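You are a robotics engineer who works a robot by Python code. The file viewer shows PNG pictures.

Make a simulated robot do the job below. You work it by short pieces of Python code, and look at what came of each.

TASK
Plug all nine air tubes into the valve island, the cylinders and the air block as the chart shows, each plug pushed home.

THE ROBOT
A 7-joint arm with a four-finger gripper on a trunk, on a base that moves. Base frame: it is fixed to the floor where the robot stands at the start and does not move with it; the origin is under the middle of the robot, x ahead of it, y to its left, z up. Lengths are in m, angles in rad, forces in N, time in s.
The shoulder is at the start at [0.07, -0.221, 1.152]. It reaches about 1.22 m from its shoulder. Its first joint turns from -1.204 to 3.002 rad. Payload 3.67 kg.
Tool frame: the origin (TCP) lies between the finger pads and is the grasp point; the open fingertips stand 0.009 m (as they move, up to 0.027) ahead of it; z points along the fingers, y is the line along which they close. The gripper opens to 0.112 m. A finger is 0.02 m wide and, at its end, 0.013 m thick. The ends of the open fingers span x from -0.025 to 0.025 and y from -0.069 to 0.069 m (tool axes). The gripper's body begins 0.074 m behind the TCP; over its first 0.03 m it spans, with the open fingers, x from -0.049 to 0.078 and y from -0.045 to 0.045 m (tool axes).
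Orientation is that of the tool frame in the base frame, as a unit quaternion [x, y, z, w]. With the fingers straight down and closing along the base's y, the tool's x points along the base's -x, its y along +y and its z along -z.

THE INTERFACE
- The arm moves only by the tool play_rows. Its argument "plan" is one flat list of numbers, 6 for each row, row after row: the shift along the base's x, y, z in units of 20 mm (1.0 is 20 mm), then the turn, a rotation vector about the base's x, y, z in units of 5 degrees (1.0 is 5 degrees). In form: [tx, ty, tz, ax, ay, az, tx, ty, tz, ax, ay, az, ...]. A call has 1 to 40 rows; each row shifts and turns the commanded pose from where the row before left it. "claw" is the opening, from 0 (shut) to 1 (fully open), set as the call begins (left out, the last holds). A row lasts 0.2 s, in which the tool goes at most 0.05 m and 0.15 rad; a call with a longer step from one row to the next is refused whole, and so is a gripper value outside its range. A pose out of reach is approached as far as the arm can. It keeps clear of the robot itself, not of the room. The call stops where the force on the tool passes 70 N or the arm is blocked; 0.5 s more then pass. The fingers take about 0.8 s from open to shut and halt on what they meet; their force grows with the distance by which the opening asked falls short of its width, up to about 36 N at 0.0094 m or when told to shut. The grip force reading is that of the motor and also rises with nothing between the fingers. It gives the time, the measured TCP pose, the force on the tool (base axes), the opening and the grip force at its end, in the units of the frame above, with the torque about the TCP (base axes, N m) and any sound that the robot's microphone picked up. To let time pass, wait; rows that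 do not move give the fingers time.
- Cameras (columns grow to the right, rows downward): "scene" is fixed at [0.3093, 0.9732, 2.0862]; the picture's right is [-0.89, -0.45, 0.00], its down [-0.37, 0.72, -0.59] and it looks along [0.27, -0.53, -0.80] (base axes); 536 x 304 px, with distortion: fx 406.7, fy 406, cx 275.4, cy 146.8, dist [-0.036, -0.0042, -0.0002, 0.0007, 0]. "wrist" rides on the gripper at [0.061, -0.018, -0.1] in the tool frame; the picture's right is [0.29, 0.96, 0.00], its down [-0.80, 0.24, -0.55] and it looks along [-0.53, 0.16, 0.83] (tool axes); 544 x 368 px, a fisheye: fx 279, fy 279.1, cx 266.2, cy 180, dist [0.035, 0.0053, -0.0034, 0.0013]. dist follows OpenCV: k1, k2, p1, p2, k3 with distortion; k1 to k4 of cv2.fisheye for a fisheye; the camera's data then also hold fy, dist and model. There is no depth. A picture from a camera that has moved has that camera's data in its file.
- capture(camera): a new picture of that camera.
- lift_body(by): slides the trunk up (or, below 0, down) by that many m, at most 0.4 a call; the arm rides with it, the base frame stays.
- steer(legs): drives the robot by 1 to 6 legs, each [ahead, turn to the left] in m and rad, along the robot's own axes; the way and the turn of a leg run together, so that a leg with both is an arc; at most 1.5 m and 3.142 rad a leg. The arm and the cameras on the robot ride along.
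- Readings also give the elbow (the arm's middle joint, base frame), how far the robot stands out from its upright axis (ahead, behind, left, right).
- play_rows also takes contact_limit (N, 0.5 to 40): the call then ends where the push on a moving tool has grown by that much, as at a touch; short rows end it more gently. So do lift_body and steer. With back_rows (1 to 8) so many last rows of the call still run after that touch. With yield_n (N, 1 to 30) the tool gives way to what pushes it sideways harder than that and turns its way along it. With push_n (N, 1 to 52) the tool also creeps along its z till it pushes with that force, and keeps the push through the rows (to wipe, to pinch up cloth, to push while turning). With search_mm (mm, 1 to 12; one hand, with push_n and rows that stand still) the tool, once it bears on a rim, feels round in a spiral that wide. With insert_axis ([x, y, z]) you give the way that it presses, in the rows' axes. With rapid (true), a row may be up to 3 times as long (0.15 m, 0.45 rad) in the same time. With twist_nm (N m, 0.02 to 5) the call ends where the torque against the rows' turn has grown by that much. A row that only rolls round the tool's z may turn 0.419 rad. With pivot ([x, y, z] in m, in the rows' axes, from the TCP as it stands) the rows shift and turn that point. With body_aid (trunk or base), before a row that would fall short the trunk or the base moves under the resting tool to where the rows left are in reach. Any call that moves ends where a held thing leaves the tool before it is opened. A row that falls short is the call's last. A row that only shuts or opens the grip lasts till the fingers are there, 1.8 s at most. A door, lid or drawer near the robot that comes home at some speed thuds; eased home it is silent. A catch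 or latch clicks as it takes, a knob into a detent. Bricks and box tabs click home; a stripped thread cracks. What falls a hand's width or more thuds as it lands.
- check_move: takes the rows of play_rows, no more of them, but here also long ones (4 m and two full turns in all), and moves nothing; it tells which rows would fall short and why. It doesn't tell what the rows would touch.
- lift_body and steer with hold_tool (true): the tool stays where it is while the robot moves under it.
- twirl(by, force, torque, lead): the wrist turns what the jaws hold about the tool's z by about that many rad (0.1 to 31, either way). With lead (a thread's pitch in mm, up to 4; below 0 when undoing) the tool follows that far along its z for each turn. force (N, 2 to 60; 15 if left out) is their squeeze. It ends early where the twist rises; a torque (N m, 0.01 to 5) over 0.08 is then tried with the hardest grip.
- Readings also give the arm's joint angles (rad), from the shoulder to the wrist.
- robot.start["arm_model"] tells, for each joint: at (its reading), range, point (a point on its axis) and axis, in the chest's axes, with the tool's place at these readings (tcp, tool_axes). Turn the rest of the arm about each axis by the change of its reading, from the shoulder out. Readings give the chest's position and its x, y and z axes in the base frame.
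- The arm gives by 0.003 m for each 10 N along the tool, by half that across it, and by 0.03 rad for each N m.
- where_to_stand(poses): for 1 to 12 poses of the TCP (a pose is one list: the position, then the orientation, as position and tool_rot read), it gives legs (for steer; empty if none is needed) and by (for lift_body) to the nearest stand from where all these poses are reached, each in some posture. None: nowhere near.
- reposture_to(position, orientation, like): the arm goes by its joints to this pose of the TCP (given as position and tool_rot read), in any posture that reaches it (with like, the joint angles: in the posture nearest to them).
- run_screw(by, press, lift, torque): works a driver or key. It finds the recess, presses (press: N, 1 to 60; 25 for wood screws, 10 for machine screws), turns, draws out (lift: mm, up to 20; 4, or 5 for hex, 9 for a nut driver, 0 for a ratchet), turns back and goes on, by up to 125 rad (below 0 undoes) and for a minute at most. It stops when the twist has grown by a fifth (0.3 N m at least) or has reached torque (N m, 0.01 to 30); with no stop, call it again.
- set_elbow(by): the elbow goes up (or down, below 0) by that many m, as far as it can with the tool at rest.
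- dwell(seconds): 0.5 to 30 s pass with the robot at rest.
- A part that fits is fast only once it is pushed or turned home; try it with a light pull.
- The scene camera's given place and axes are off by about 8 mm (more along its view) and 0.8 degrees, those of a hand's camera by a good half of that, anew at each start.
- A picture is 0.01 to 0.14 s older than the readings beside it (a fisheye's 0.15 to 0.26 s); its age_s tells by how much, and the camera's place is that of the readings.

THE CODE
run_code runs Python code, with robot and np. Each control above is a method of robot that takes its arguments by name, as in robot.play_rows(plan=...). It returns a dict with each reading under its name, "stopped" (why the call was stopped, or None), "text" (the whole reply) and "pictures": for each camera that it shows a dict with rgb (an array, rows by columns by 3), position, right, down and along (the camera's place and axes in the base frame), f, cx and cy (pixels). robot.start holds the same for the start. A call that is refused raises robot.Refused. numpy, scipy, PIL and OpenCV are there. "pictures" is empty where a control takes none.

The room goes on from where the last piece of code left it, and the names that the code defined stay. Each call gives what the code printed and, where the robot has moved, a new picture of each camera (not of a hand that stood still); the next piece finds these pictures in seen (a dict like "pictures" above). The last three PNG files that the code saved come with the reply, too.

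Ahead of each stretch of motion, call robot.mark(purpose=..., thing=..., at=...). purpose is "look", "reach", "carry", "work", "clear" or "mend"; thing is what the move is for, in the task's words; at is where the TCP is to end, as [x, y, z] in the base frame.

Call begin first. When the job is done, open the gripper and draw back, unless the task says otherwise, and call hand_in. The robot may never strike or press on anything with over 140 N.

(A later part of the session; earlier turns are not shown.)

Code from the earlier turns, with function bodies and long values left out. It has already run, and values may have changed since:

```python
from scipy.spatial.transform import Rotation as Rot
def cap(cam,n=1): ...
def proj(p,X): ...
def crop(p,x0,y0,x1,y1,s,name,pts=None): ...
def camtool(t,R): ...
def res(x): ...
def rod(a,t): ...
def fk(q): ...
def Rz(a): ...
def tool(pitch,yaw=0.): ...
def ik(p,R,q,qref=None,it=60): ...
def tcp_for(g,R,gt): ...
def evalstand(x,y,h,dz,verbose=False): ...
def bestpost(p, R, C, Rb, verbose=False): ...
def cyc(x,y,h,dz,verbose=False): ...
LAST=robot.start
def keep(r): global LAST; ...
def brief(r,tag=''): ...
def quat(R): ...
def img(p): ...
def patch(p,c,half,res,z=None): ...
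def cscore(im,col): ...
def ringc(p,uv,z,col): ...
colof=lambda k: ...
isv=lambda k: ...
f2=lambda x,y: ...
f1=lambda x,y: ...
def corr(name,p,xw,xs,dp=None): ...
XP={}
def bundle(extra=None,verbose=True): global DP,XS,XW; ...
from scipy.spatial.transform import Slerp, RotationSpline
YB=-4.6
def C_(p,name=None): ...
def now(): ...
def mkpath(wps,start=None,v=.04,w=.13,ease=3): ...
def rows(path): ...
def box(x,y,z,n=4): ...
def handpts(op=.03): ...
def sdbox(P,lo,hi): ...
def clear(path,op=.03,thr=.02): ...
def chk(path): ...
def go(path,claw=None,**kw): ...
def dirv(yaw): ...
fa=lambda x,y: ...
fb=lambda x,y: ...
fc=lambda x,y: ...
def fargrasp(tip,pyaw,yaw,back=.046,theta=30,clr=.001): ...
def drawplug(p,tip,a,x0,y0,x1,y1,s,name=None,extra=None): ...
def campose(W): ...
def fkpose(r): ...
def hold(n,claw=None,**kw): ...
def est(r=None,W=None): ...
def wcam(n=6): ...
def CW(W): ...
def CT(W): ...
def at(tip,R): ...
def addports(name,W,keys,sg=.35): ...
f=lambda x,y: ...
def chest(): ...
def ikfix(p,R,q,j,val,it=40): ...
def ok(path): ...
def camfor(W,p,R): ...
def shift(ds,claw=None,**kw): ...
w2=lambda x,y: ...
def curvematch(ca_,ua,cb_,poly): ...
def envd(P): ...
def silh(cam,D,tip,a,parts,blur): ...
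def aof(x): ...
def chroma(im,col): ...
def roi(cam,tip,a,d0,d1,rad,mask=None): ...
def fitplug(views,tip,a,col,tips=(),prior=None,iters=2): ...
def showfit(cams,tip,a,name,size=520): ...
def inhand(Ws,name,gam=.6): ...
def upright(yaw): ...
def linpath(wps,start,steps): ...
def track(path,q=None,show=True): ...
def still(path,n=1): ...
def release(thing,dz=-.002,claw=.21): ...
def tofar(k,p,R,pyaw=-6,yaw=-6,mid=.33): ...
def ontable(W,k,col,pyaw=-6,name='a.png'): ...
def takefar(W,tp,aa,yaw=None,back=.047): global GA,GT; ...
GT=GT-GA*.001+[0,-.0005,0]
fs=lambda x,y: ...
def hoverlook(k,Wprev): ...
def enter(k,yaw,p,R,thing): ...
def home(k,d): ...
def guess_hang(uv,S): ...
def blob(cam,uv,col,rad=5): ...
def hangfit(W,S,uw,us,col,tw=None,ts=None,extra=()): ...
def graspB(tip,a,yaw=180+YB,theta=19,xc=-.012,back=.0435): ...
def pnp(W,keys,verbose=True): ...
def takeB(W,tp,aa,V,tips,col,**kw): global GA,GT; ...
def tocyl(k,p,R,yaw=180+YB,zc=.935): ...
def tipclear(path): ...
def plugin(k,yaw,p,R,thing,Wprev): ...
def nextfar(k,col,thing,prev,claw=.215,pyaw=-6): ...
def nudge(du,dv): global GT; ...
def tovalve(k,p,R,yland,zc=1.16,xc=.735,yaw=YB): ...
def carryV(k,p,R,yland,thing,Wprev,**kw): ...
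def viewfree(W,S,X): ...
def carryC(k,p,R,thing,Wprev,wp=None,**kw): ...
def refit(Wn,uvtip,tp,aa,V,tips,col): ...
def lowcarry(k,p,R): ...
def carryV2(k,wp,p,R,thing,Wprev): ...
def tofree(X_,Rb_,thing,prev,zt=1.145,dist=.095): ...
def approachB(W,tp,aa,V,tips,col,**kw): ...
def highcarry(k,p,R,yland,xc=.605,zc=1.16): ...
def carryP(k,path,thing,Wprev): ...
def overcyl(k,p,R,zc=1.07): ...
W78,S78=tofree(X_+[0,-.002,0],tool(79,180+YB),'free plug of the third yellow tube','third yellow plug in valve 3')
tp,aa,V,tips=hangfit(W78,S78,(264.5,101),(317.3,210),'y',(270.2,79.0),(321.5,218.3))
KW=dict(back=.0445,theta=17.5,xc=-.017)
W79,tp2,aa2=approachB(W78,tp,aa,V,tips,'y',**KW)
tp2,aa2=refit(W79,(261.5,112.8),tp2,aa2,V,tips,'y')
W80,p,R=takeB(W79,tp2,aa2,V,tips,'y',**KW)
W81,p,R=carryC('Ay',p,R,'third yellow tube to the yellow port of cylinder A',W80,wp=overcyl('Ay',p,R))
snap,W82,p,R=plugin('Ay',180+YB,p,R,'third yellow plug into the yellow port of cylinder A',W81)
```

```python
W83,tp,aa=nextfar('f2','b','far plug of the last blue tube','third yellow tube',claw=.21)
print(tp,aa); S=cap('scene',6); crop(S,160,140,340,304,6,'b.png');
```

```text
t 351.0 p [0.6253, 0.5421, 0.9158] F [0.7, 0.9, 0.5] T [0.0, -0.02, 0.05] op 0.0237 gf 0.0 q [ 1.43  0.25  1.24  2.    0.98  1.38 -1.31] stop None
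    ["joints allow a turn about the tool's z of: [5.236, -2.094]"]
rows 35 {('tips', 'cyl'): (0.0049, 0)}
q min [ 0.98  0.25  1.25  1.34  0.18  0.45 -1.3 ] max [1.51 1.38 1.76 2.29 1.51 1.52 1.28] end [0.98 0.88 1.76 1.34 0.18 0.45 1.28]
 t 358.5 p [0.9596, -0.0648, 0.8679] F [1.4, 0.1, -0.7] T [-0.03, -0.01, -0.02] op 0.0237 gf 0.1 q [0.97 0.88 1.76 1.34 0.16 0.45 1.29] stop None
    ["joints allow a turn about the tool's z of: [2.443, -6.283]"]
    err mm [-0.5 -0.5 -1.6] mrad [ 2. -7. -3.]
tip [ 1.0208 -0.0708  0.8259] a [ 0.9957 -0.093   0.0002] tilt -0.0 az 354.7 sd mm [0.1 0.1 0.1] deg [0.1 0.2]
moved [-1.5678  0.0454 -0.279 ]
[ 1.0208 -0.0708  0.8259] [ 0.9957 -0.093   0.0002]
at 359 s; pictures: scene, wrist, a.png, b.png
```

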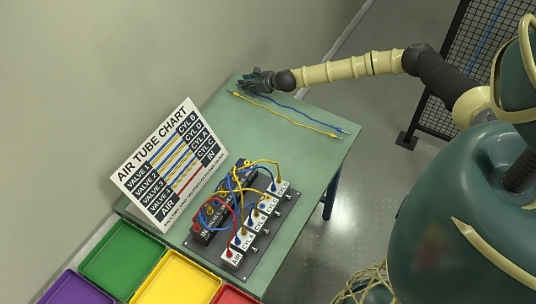

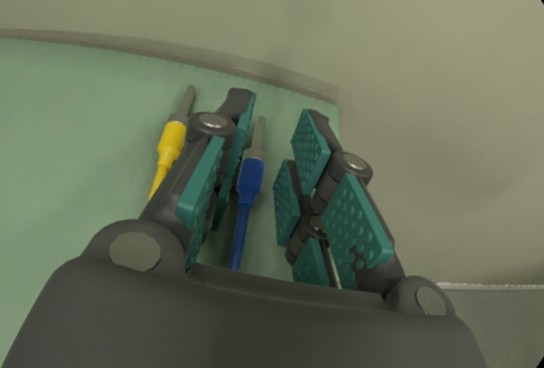

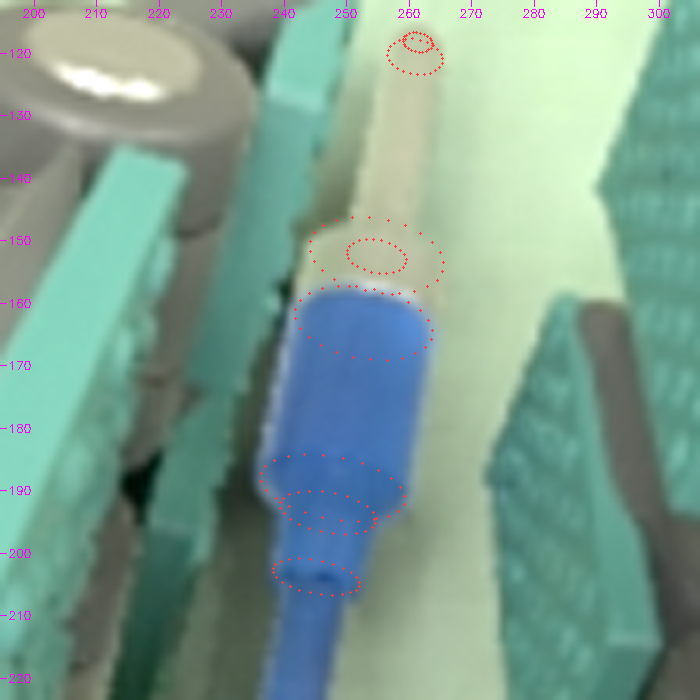

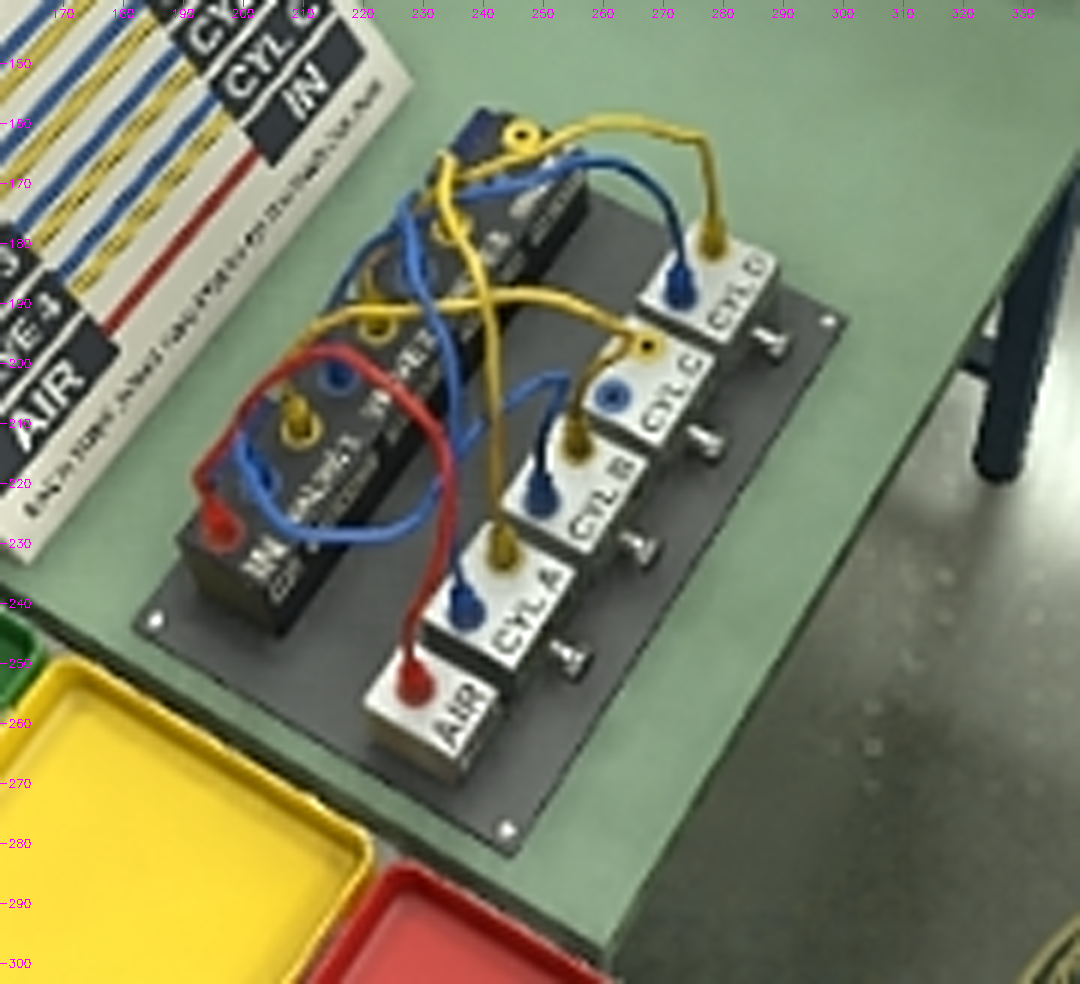

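```python
W84,p,R=takefar(W83,tp,aa,back=.048); nudge(.3,-1.0)
wp=highcarry('4b',p,R,.26,zc=1.16)
path=still(mkpath(wp,start=(p,R),v=.034,w=.125,ease=4)); clear(path,op=.014,thr=.015); tipclear(path); Q=track(path)
W85,p,R=carryP('4b',path,'last blue tube to the blue port of valve 4',W84)
```

```text
t 359.5 p [0.964, -0.0649, 0.854] F [0.3, -0.2, 0.3] T [-0.03, 0.01, -0.01] op 0.0237 gf 0.0 q [0.98 0.87 1.74 1.31 0.17 0.42 1.28] stop None
    ["joints allow a turn about the tool's z of: [2.443, -6.283]"]
    err mm [ 1.5  0.4 -1.3] mrad [-1.  2.  3.]
 t 360.5 p [0.964, -0.0654, 0.8556] F [-0.4, -0.2, -0.3] T [-0.02, 0.02, -0.04] op 0.0138 gf 35.8 q [0.98 0.87 1.74 1.31 0.18 0.42 1.28] stop None
    ['mean force: [0.45, 0.03, -0.04]', "joints allow a turn about the tool's z of: [2.443, -6.283]"]
GT [ 0.004  -0.0005  0.0649] GA [0.5035 0.003  0.864 ]
GT [0.0046 0.     0.0652]
rows 38 {('tips', 'table'): (0.0006, 0)}
tip clearance {'table': 0.007, 'valve': 0.02}
q min [0.99 0.39 1.58 1.31 0.19 0.44 0.75] max [1.59 1.15 1.76 2.06 1.85 1.84 1.28] end [1.34 0.39 1.58 1.31 1.79 1.78 0.89]
 t 368.3 p [0.7906, 0.3452, 0.9789] F [0.5, 0.2, 0.1] T [0.02, -0.06, 0.0] op 0.013 gf 36.3 q [1.45 0.39 1.42 1.32 1.91 1.68 0.87] stop None
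    ["joints allow a turn about the tool's z of: [2.618, -3.84]"]
    err mm [-0.1  1.4  1.9] mrad [ 1. -8.  1.]
elbow [0.5527, 0.0189, 1.2783]
pnp ['4b', '4y', 'Cb'] shift mm [ 0.24  0.78 -0.05] mrad [ 1.1  0.3 -0.4] px [0.2 0.  0.1]
tip [ 0.6917  2.1064 21.1709] [ 0.0073  0.0022 -1.    ] tip px [[267.2277 111.7145]]
at 368 s; pictures: scene, wrist, a.png, b.png
```

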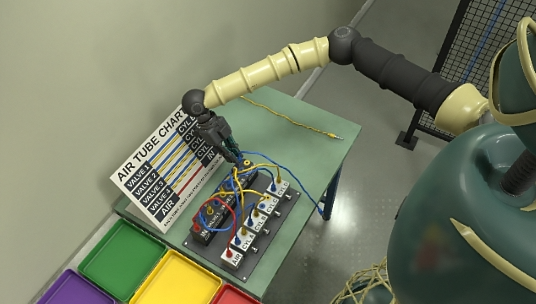

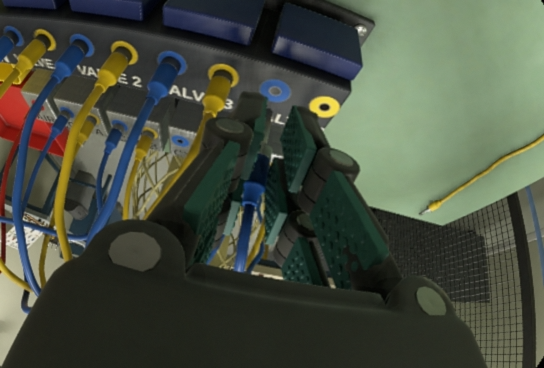

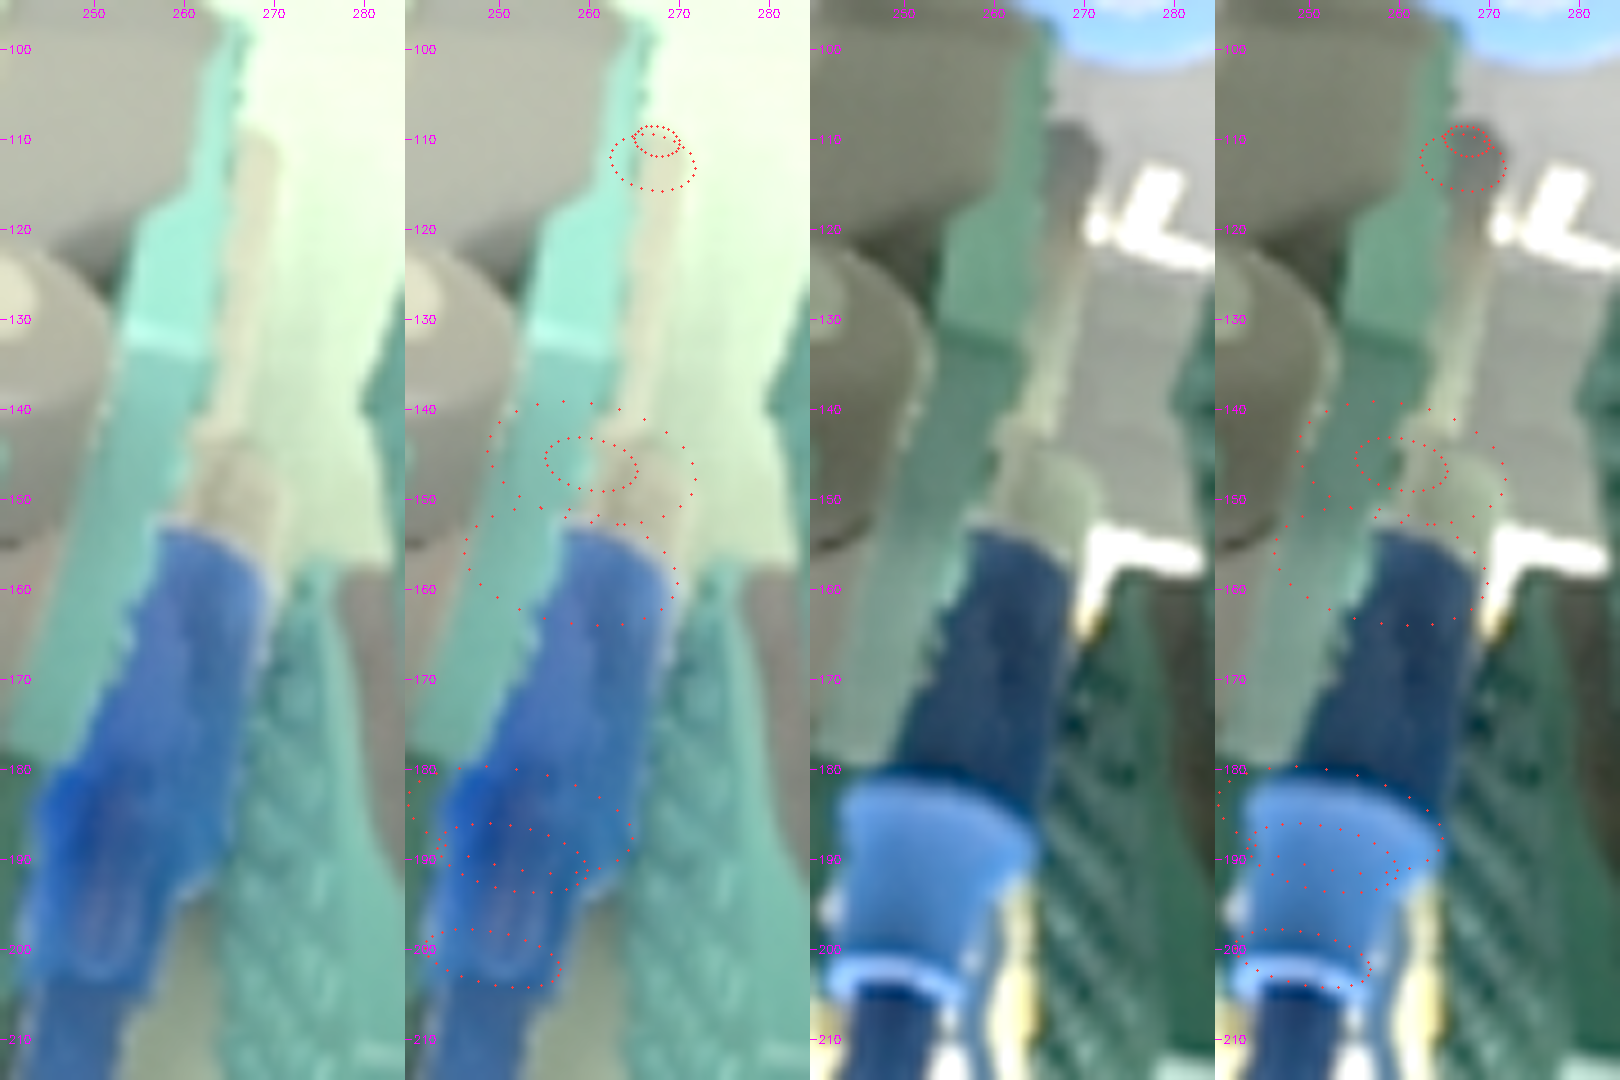

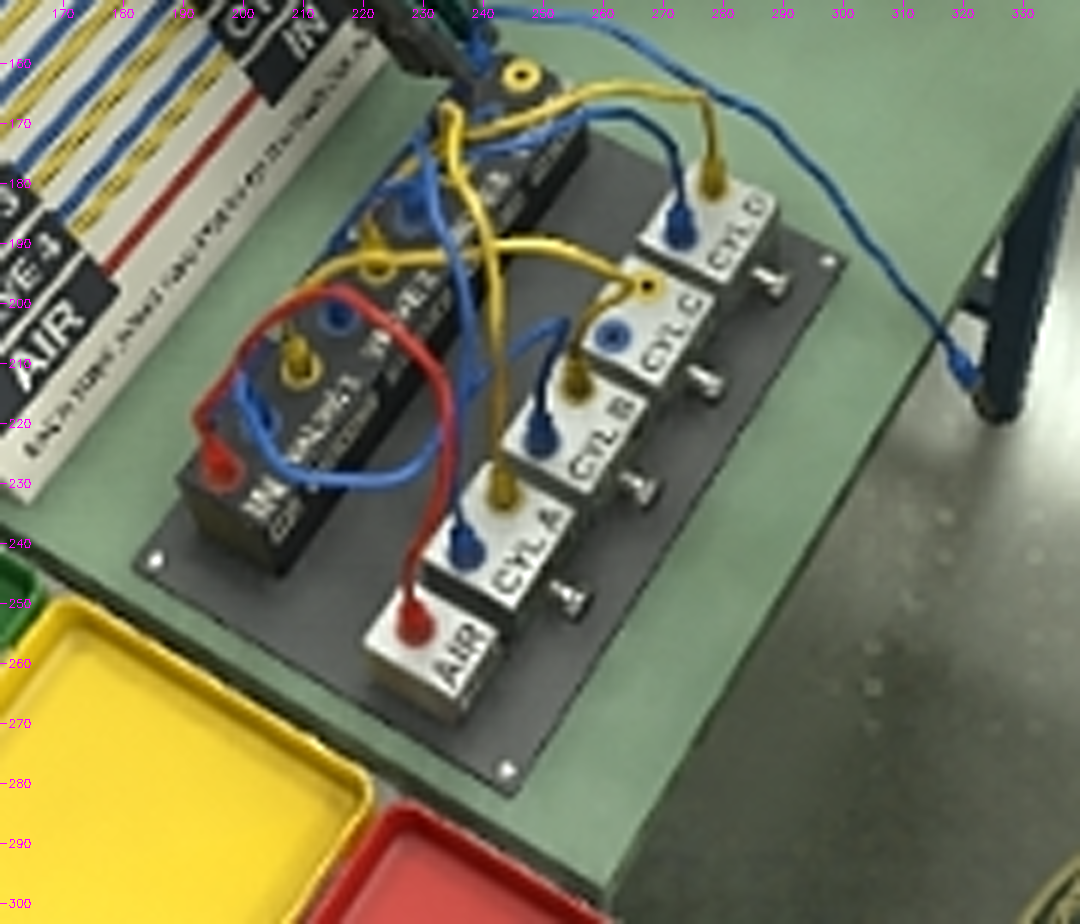

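```python
nudge(.3,-.5)
snap,W86,p,R=plugin('4b',YB,p,R,'last blue plug into the blue port of valve 4',W85)
S=cap('scene',6); crop(S,180,140,340,260,7,'b.png');
```

```text
GT [0.0049 0.0001 0.0653]
 t 370.1 p [0.79, 0.3434, 0.9483] F [-0.8, 0.6, 1.8] T [0.07, 0.14, -0.06] op 0.013 gf 36.2 q [1.42 0.38 1.4  1.29 1.9  1.66 0.85] stop None
    ["joints allow a turn about the tool's z of: [2.618, -3.84]"]
    err mm [-0.5 -0.6  2.1] mrad [-2.  3.  2.]
tip [ 0.005  -0.6332 -9.0876]
 t 371.9 p [0.7899, 0.3442, 0.9271] F [-0.4, 0.3, 18.7] T [0.08, 0.46, 0.01] op 0.013 gf 35.7 q [1.4  0.36 1.39 1.26 1.89 1.66 0.83] stop None
    ["joints allow a turn about the tool's z of: [2.269, -3.84]", 'heard: snap']
SNAP tip [ -0.6906   0.1556 -29.4133] corner [36.25   -2.6603 -6.6741]
 t 372.8 p [0.791, 0.3442, 0.9268] F [-1.2, 0.8, -10.8] T [0.05, -0.11, -0.01] op 0.013 gf 36.4 q [1.4  0.37 1.39 1.28 1.88 1.64 0.84] stop None
    ['mean force: [-1.28, 2.1, -8.68]', "joints allow a turn about the tool's z of: [2.269, -3.84]"]
pulled: tip [  0.2552  -0.4355 -29.3498]
at 373 s; pictures: scene, wrist, a.png, b.png
```

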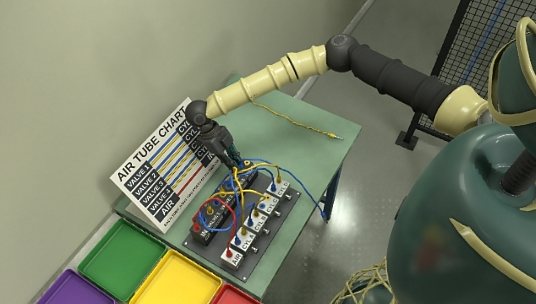

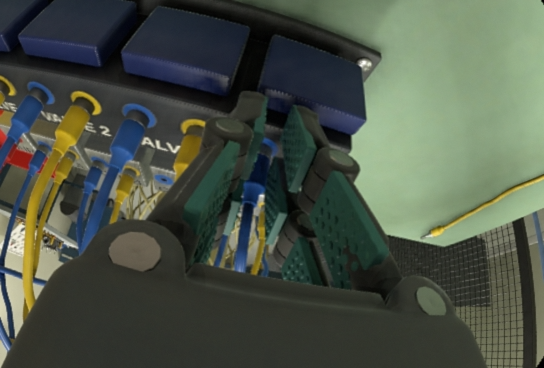

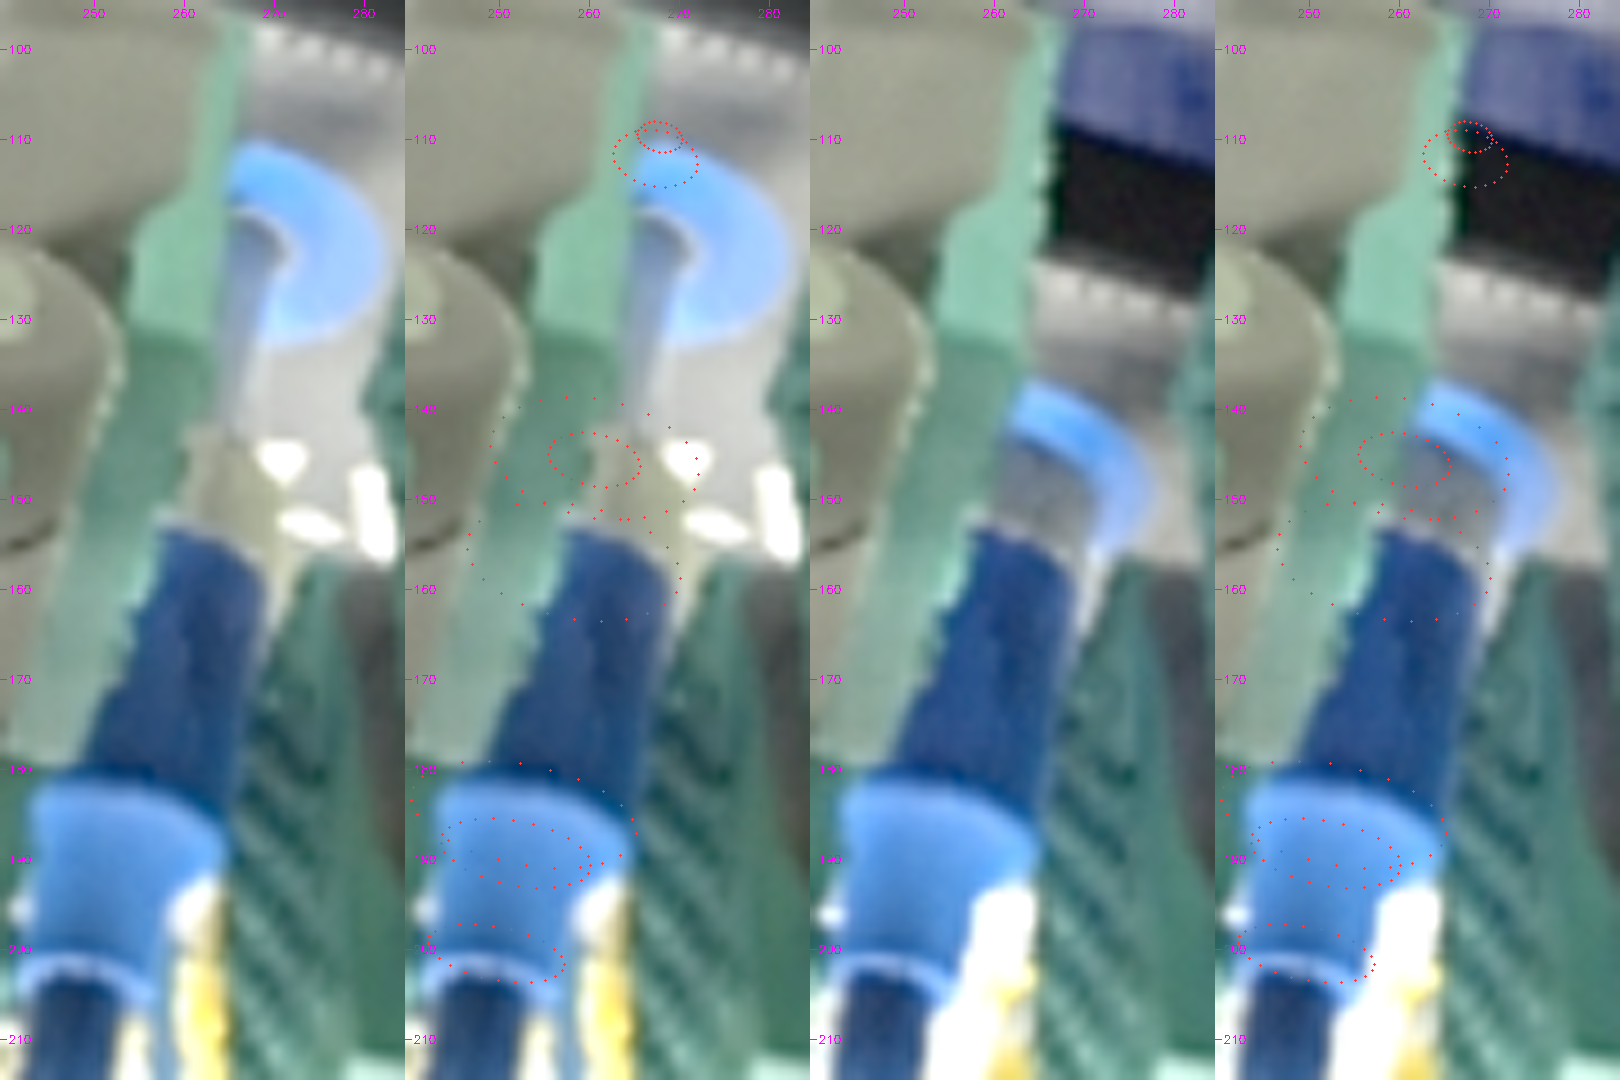

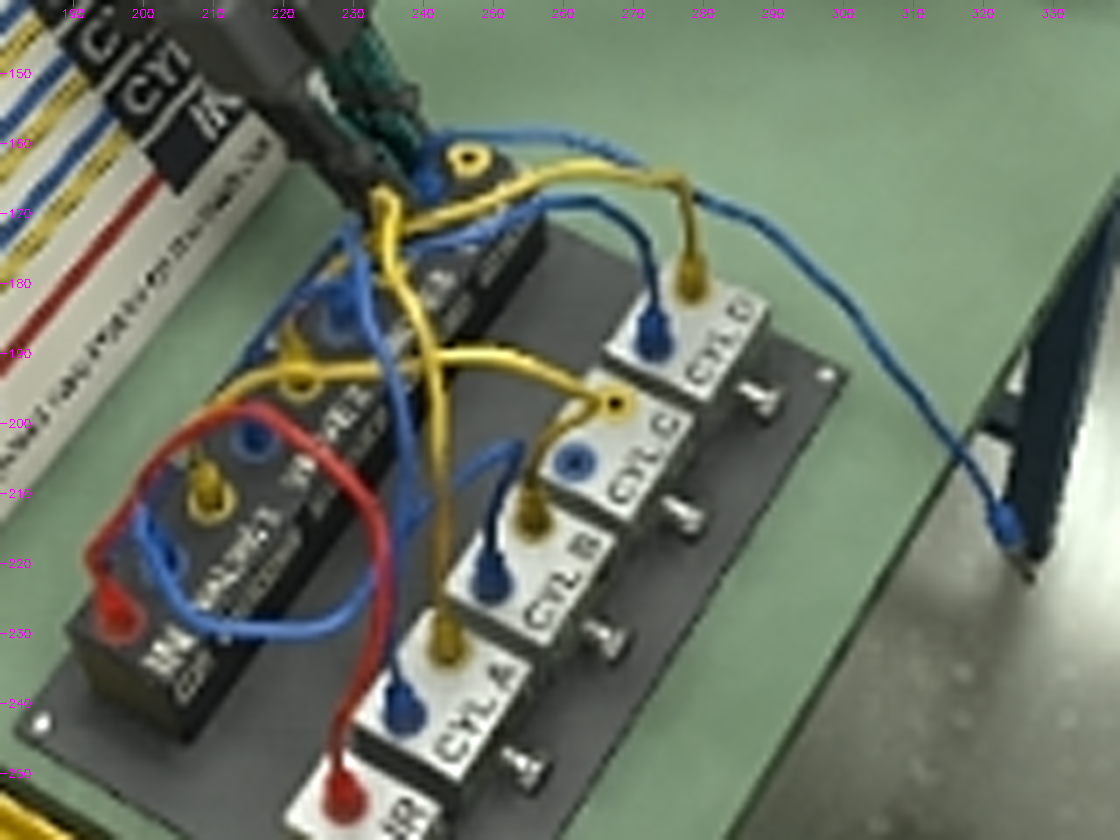

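```python
uv=blob(S,(323.3,214.5),'b',3); X_=guess_hang(uv,S); print(uv,X_)
W87,S87=tofree(X_+[0,-.002,0],tool(79,180+YB),'free plug of the last blue tube','last blue plug in valve 4')
```

```text
[323.0374 213.8394] [0.4547 0.3202 0.778 ]
 t 373.6 p [0.7912, 0.3441, 0.9298] F [-0.2, 0.2, 0.2] T [0.0, 0.01, 0.0] op 0.0224 gf 0.1 q [1.41 0.37 1.39 1.27 1.89 1.65 0.84] stop None
    ["joints allow a turn about the tool's z of: [2.269, -3.84]"]
rows 30 {('tips', 'valve'): (0.0059, 0), ('tips', 'sol'): (0.0068, 0)}
q min [ 1.32  0.34  1.28  1.19  1.32  1.36 -1.66] max [1.65 0.82 1.54 2.38 1.92 1.77 0.82] end [ 1.32  0.79  1.28  2.29  1.32  1.36 -1.66]
 t 380.0 p [0.4662, 0.3186, 0.8986] F [0.5, -0.2, 0.0] T [-0.02, 0.01, -0.03] op 0.0224 gf 0.1 q [ 1.32  0.79  1.28  2.29  1.32  1.37 -1.66] stop None
    ["joints allow a turn about the tool's z of: [4.712, -1.396]"]
    err mm [ 0.   1.3 -1.2] mrad [-1. -2.  4.]
[259 106] [323 213]
at 380 s; pictures: scene, wrist, a.png
```

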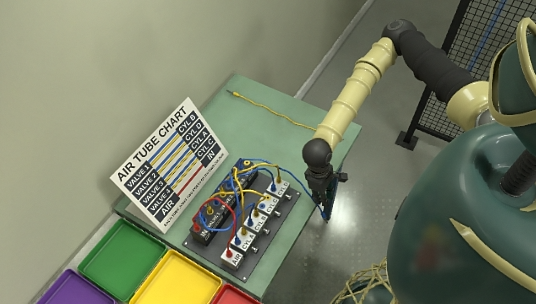

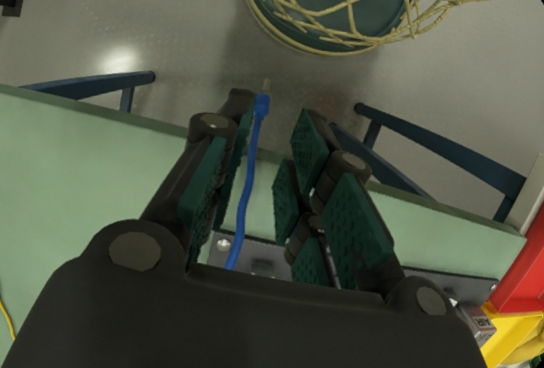

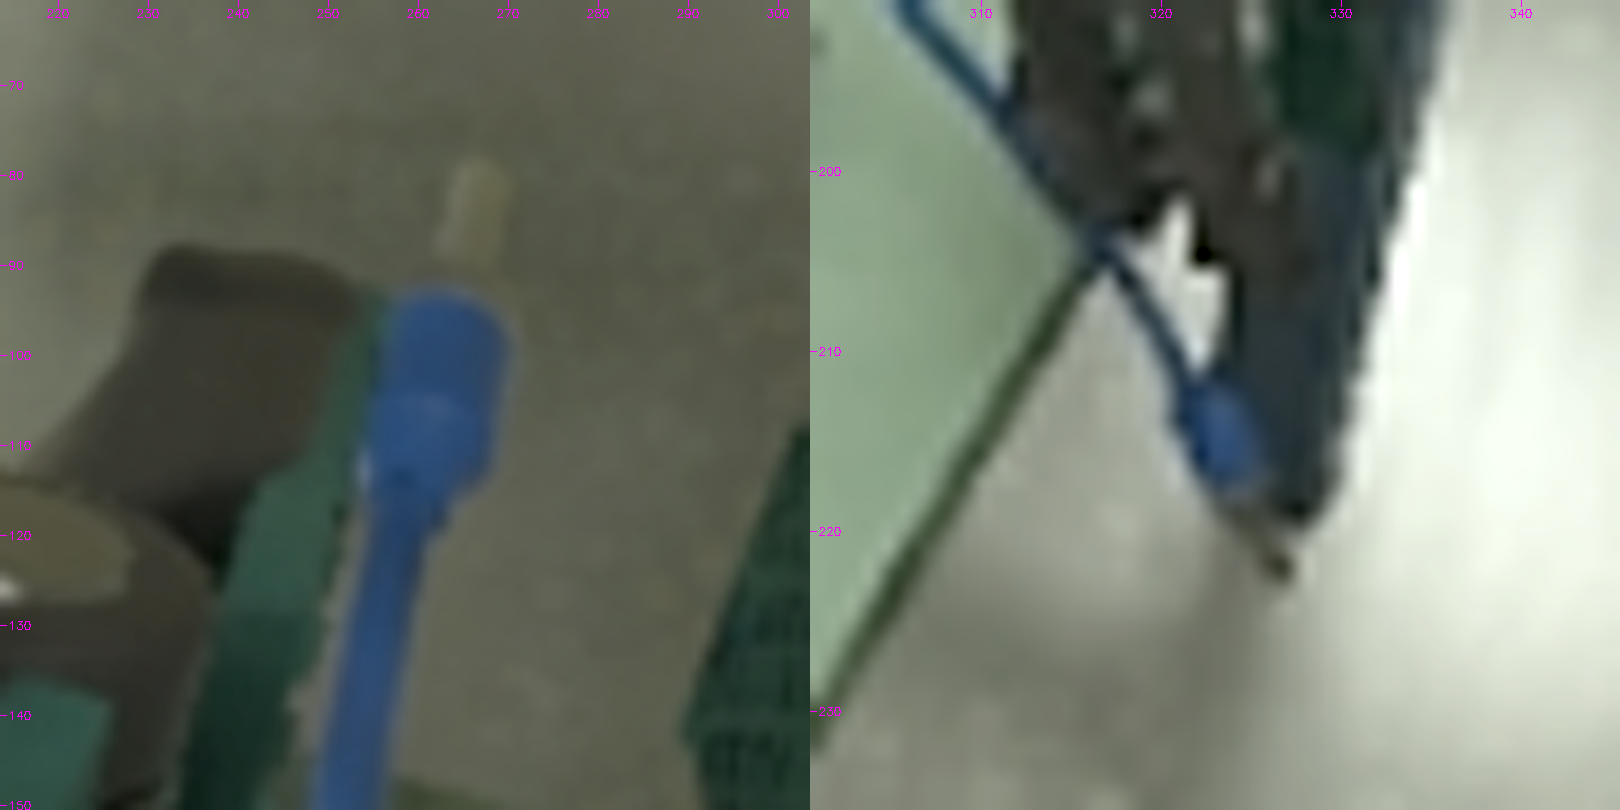

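```python
tp,aa,V,tips=hangfit(W87,S87,(262,102),(323.3,215),'b',(267.2,80.5),(326.8,222.4))
KW=dict(back=.0445,theta=19,xc=-.013)
pg,Rg=graspB(tp,aa,**KW); print(pg,Rg[:,2]); clear(linpath([(pg,Rg)],(pg,Rg),[1]),op=.034,thr=.03)
```

```text
pnp: too few ports
mid [0.4548 0.3194 0.7718] [array([ 0.3469, -1.2834]), array([-0.2856, -0.1253])]
tipL [0.4342 0.3225 0.7305] [array([-0.0531,  0.7277]), array([0.1986, 0.0896])] 0.04630788597385544
tip [0.4335 0.3222 0.7323] a [-0.4546  0.0613 -0.8886] tilt 62.7 az 172.3 sd mm [0.2 0.1 0.8] deg [0.5 0.3]
[0.4447 0.3197 0.8002] [-0.1414  0.0348 -0.9893]
rows 1 {('tips', 'table'): (0.0193, 1), ('links', 'table'): (0.014, 0)}
at 380 s; pictures: a.png
```

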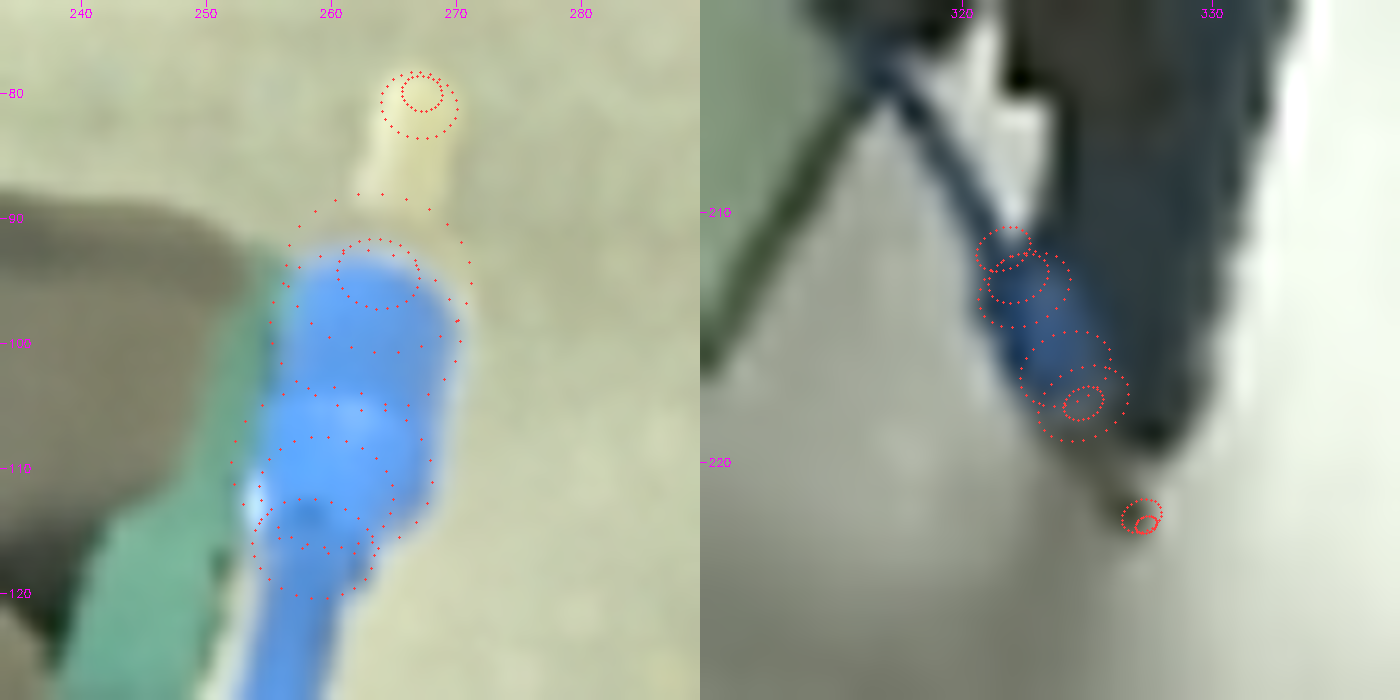

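```python
W88,tp2,aa2=approachB(W87,tp,aa,V,tips,'b',**KW)
```

```text
rows 8 {}
 t 381.7 p [0.4471, 0.3172, 0.8128] F [0.2, 0.2, -1.2] T [0.05, 0.01, 0.0] op 0.0342 gf 0.0 q [ 1.2   0.78  1.2   2.23  1.1   1.25 -1.63] stop None
    ["joints allow a turn about the tool's z of: [5.236, -4.189]"]
    err mm [ 0.2 -1.9 -0.2] mrad [-1.  1. -2.]
tip [0.4339 0.3224 0.7233] a [-0.4463  0.0655 -0.8925] tilt 63.2 az 171.6 sd mm [0.1 0.1 0.5] deg [0.4 0.2]
tip px [[268.1095 106.3165]]
at 382 s; pictures: scene, wrist, a.png
```

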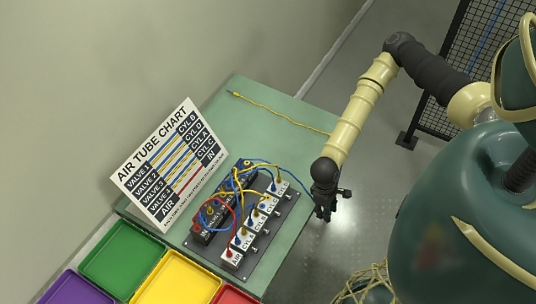

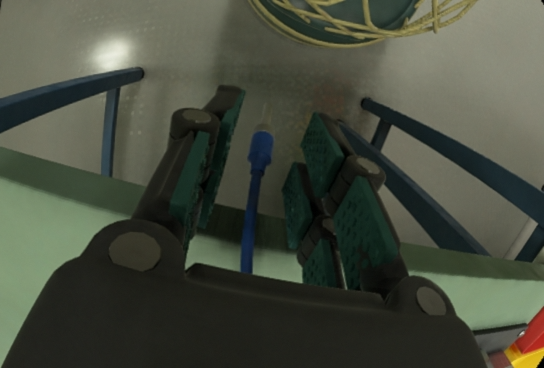

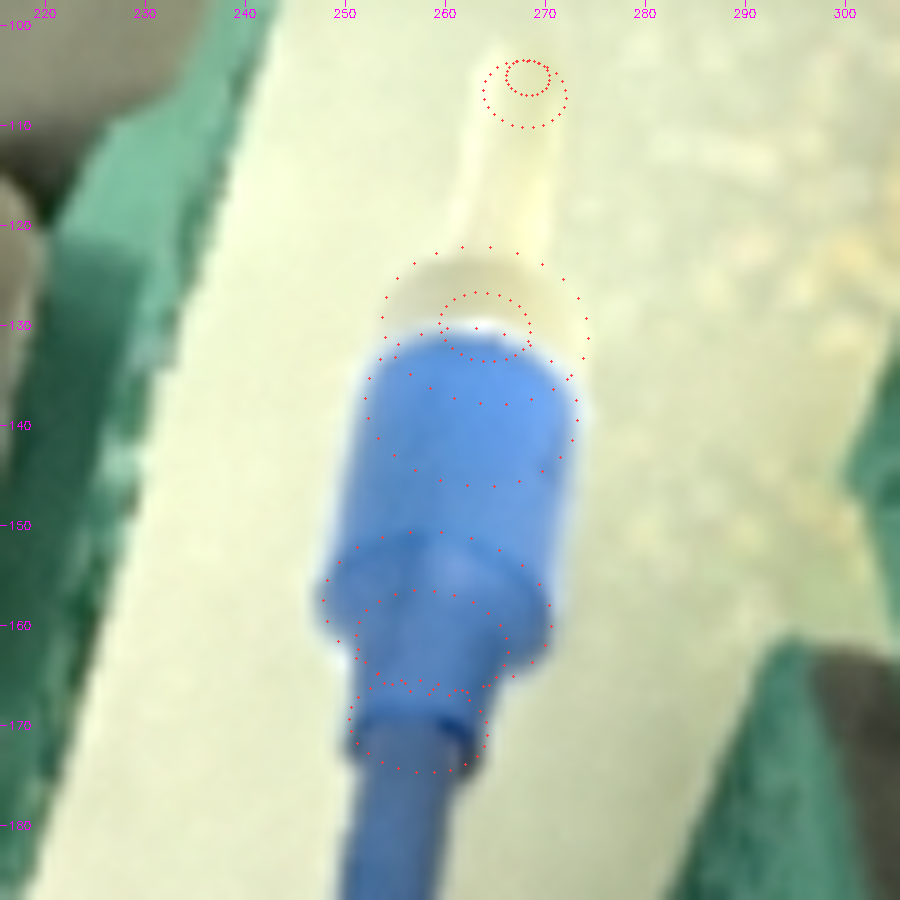

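```python
tp2,aa2=refit(W88,(267.8,105.4),tp2,aa2,V,tips,'b')
W89,p,R=takeB(W88,tp2,aa2,V,tips,'b',**KW)
```

```text
tip [0.4333 0.322  0.7237] a [-0.4571  0.0599 -0.8874] tilt 62.5 az 172.5 sd mm [0.1 0.1 0.5] deg [0.2 0.1]
rows 3 {}
 t 382.9 p [0.4441, 0.3204, 0.7935] F [-0.2, 0.6, -0.3] T [0.01, 0.01, 0.01] op 0.0342 gf 0.1 q [ 1.17  0.76  1.19  2.2   1.07  1.24 -1.63] stop None
    ["joints allow a turn about the tool's z of: [5.236, -4.189]"]
    err mm [-0.6  0.8 -0.2] mrad [-1. -2. -3.]
 t 383.9 p [0.4441, 0.3201, 0.7934] F [0.3, -0.2, -0.3] T [0.02, 0.02, 0.01] op 0.0144 gf 35.5 q [ 1.17  0.77  1.19  2.2   1.08  1.23 -1.64] stop None
    ['mean force: [0.0, 0.2, 0.27]', "joints allow a turn about the tool's z of: [5.236, -4.189]"]
tip [0.0021 0.0001 0.0684] a [0.328  0.001  0.9447] tilt -70.9 az 0.2 sd mm [0.1 0.1 0.2] deg [0.2 0.2]
before close [ 0.0019 -0.0012  0.068 ] [0.3293 0.0006 0.9442] -> [0.0021 0.0001 0.0684] [0.328  0.001  0.9447]
at 384 s; pictures: scene, wrist, a.png
```

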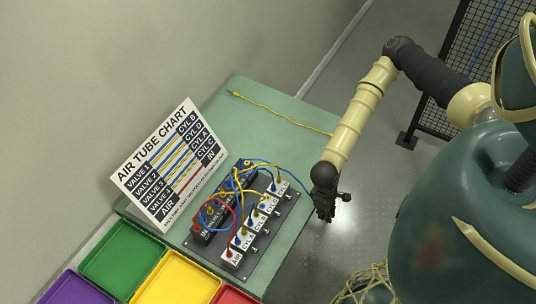

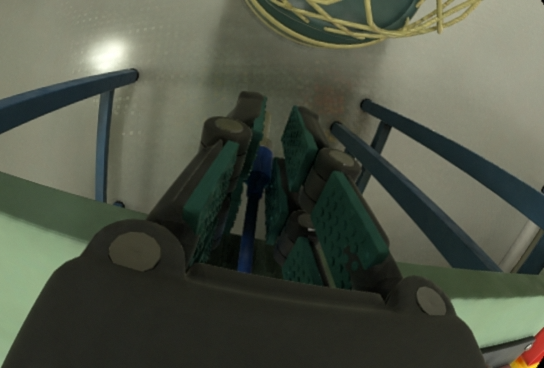

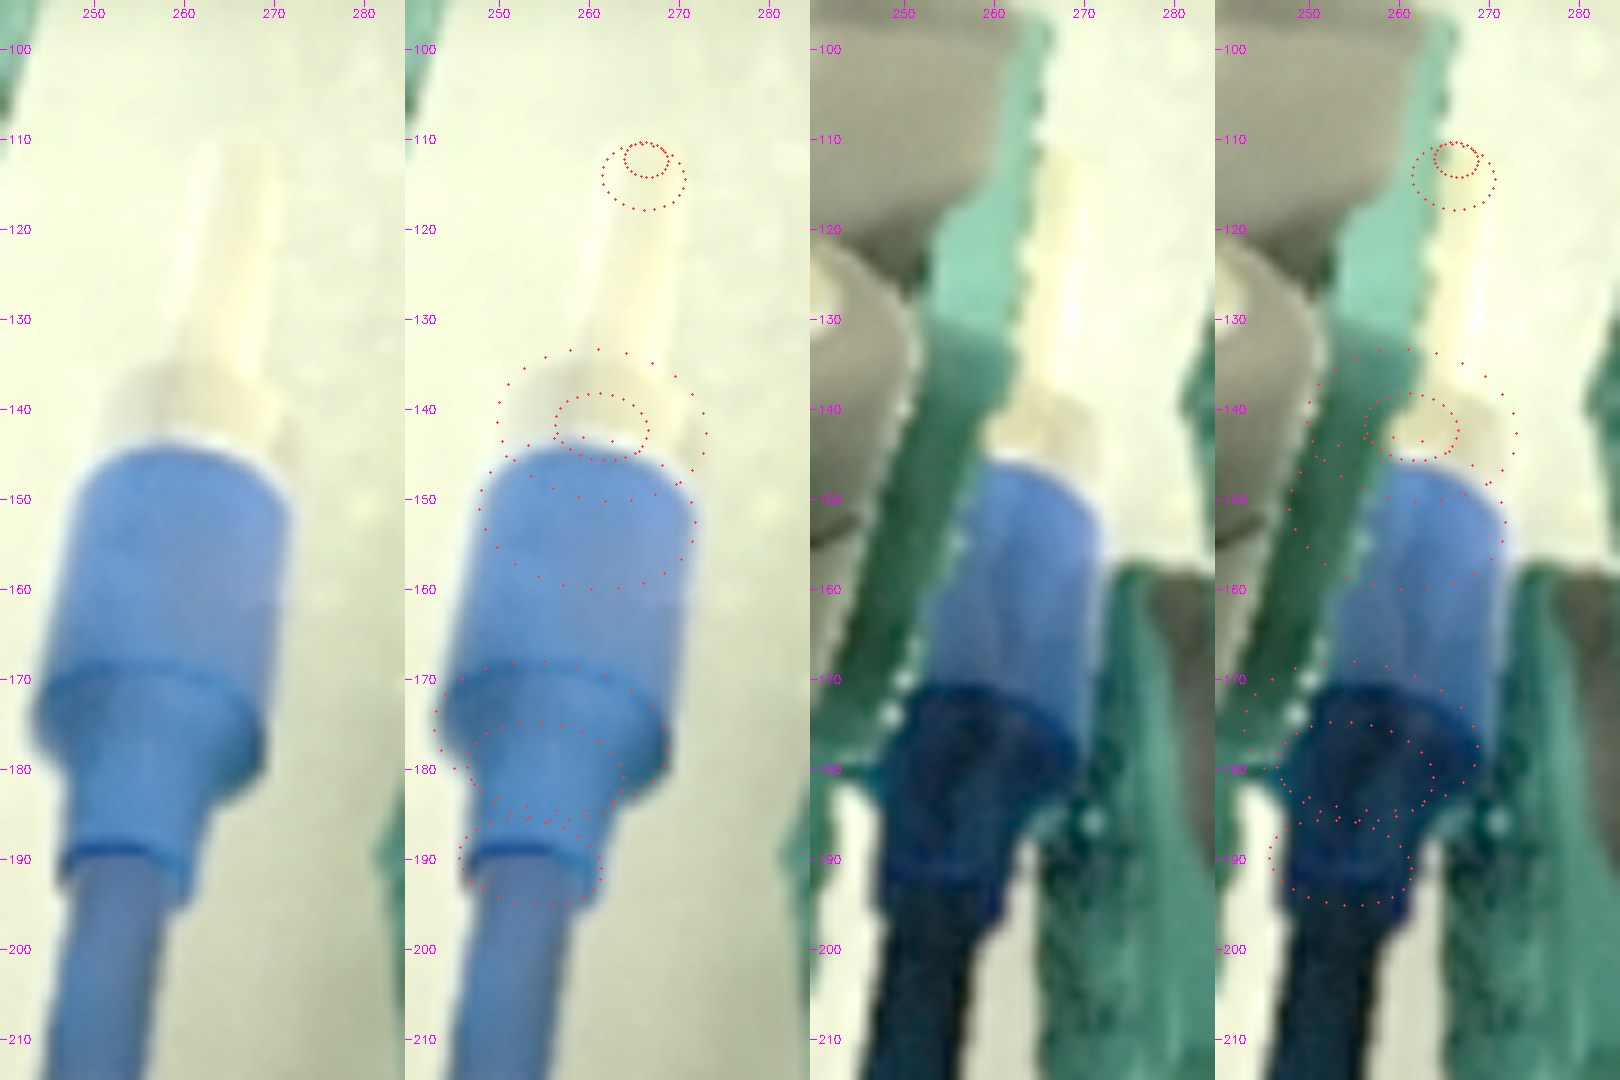

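```python
nudge(.5,0)
k='Cb'; P=XP[k]; Ri=upright(180+YB); t0=p+R@GT; Rm=Slerp([0,1],Rot.from_matrix([R,Ri]))
wp=[at((t0[0],t0[1],.81),Rm(.12).as_matrix()),at((.48,.325,.95),Rm(.42).as_matrix()),at((.55,.36,1.055),Rm(.78).as_matrix()),at((.595,.415,1.04),Rm(.97).as_matrix()),at(P+[-.014,-.004,.09],Ri),at(P+[-.001,0,.04],Ri),at(P+[0,0,.02],Ri)]
W90,p,R=carryC(k,p,R,'last blue tube to the blue port of cylinder C',W89,wp=wp)
print('hole px',proj(camfor(W90,p,R),XP[k]))
```

```text
GT [0.0022 0.0004 0.0684]
rows 23 {}
tip clearance {'cyl': 0.02}
q min [ 1.18  0.51  1.2   2.18  0.94  1.24 -1.63] max [ 1.61  0.82  1.49  2.48  1.34  1.54 -1.39] end [ 1.43  0.51  1.31  2.18  0.94  1.42 -1.41]
 t 388.9 p [0.6191, 0.4316, 0.9629] F [-0.5, -0.1, 0.7] T [-0.01, 0.02, 0.02] op 0.0144 gf 35.9 q [ 1.44  0.5   1.31  2.18  0.95  1.42 -1.41] stop None
    ["joints allow a turn about the tool's z of: [5.061, -2.618]"]
    err mm [ 0.8  0.3 -0.8] mrad [-7.  1. -2.]
pnp ['4y', 'Cy'] shift mm [ 0.03 -0.7   0.22] mrad [-0.6 -0.1 -1.2] px [0.3 0.1]
tip [ 1.2546 -0.7113 19.6475] [-0.0013 -0.0067 -1.    ] tip px [[266.6549 113.5182]]
hole px [[271.0372  95.3709]]
at 389 s; pictures: scene, wrist, a.png, b.png
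```

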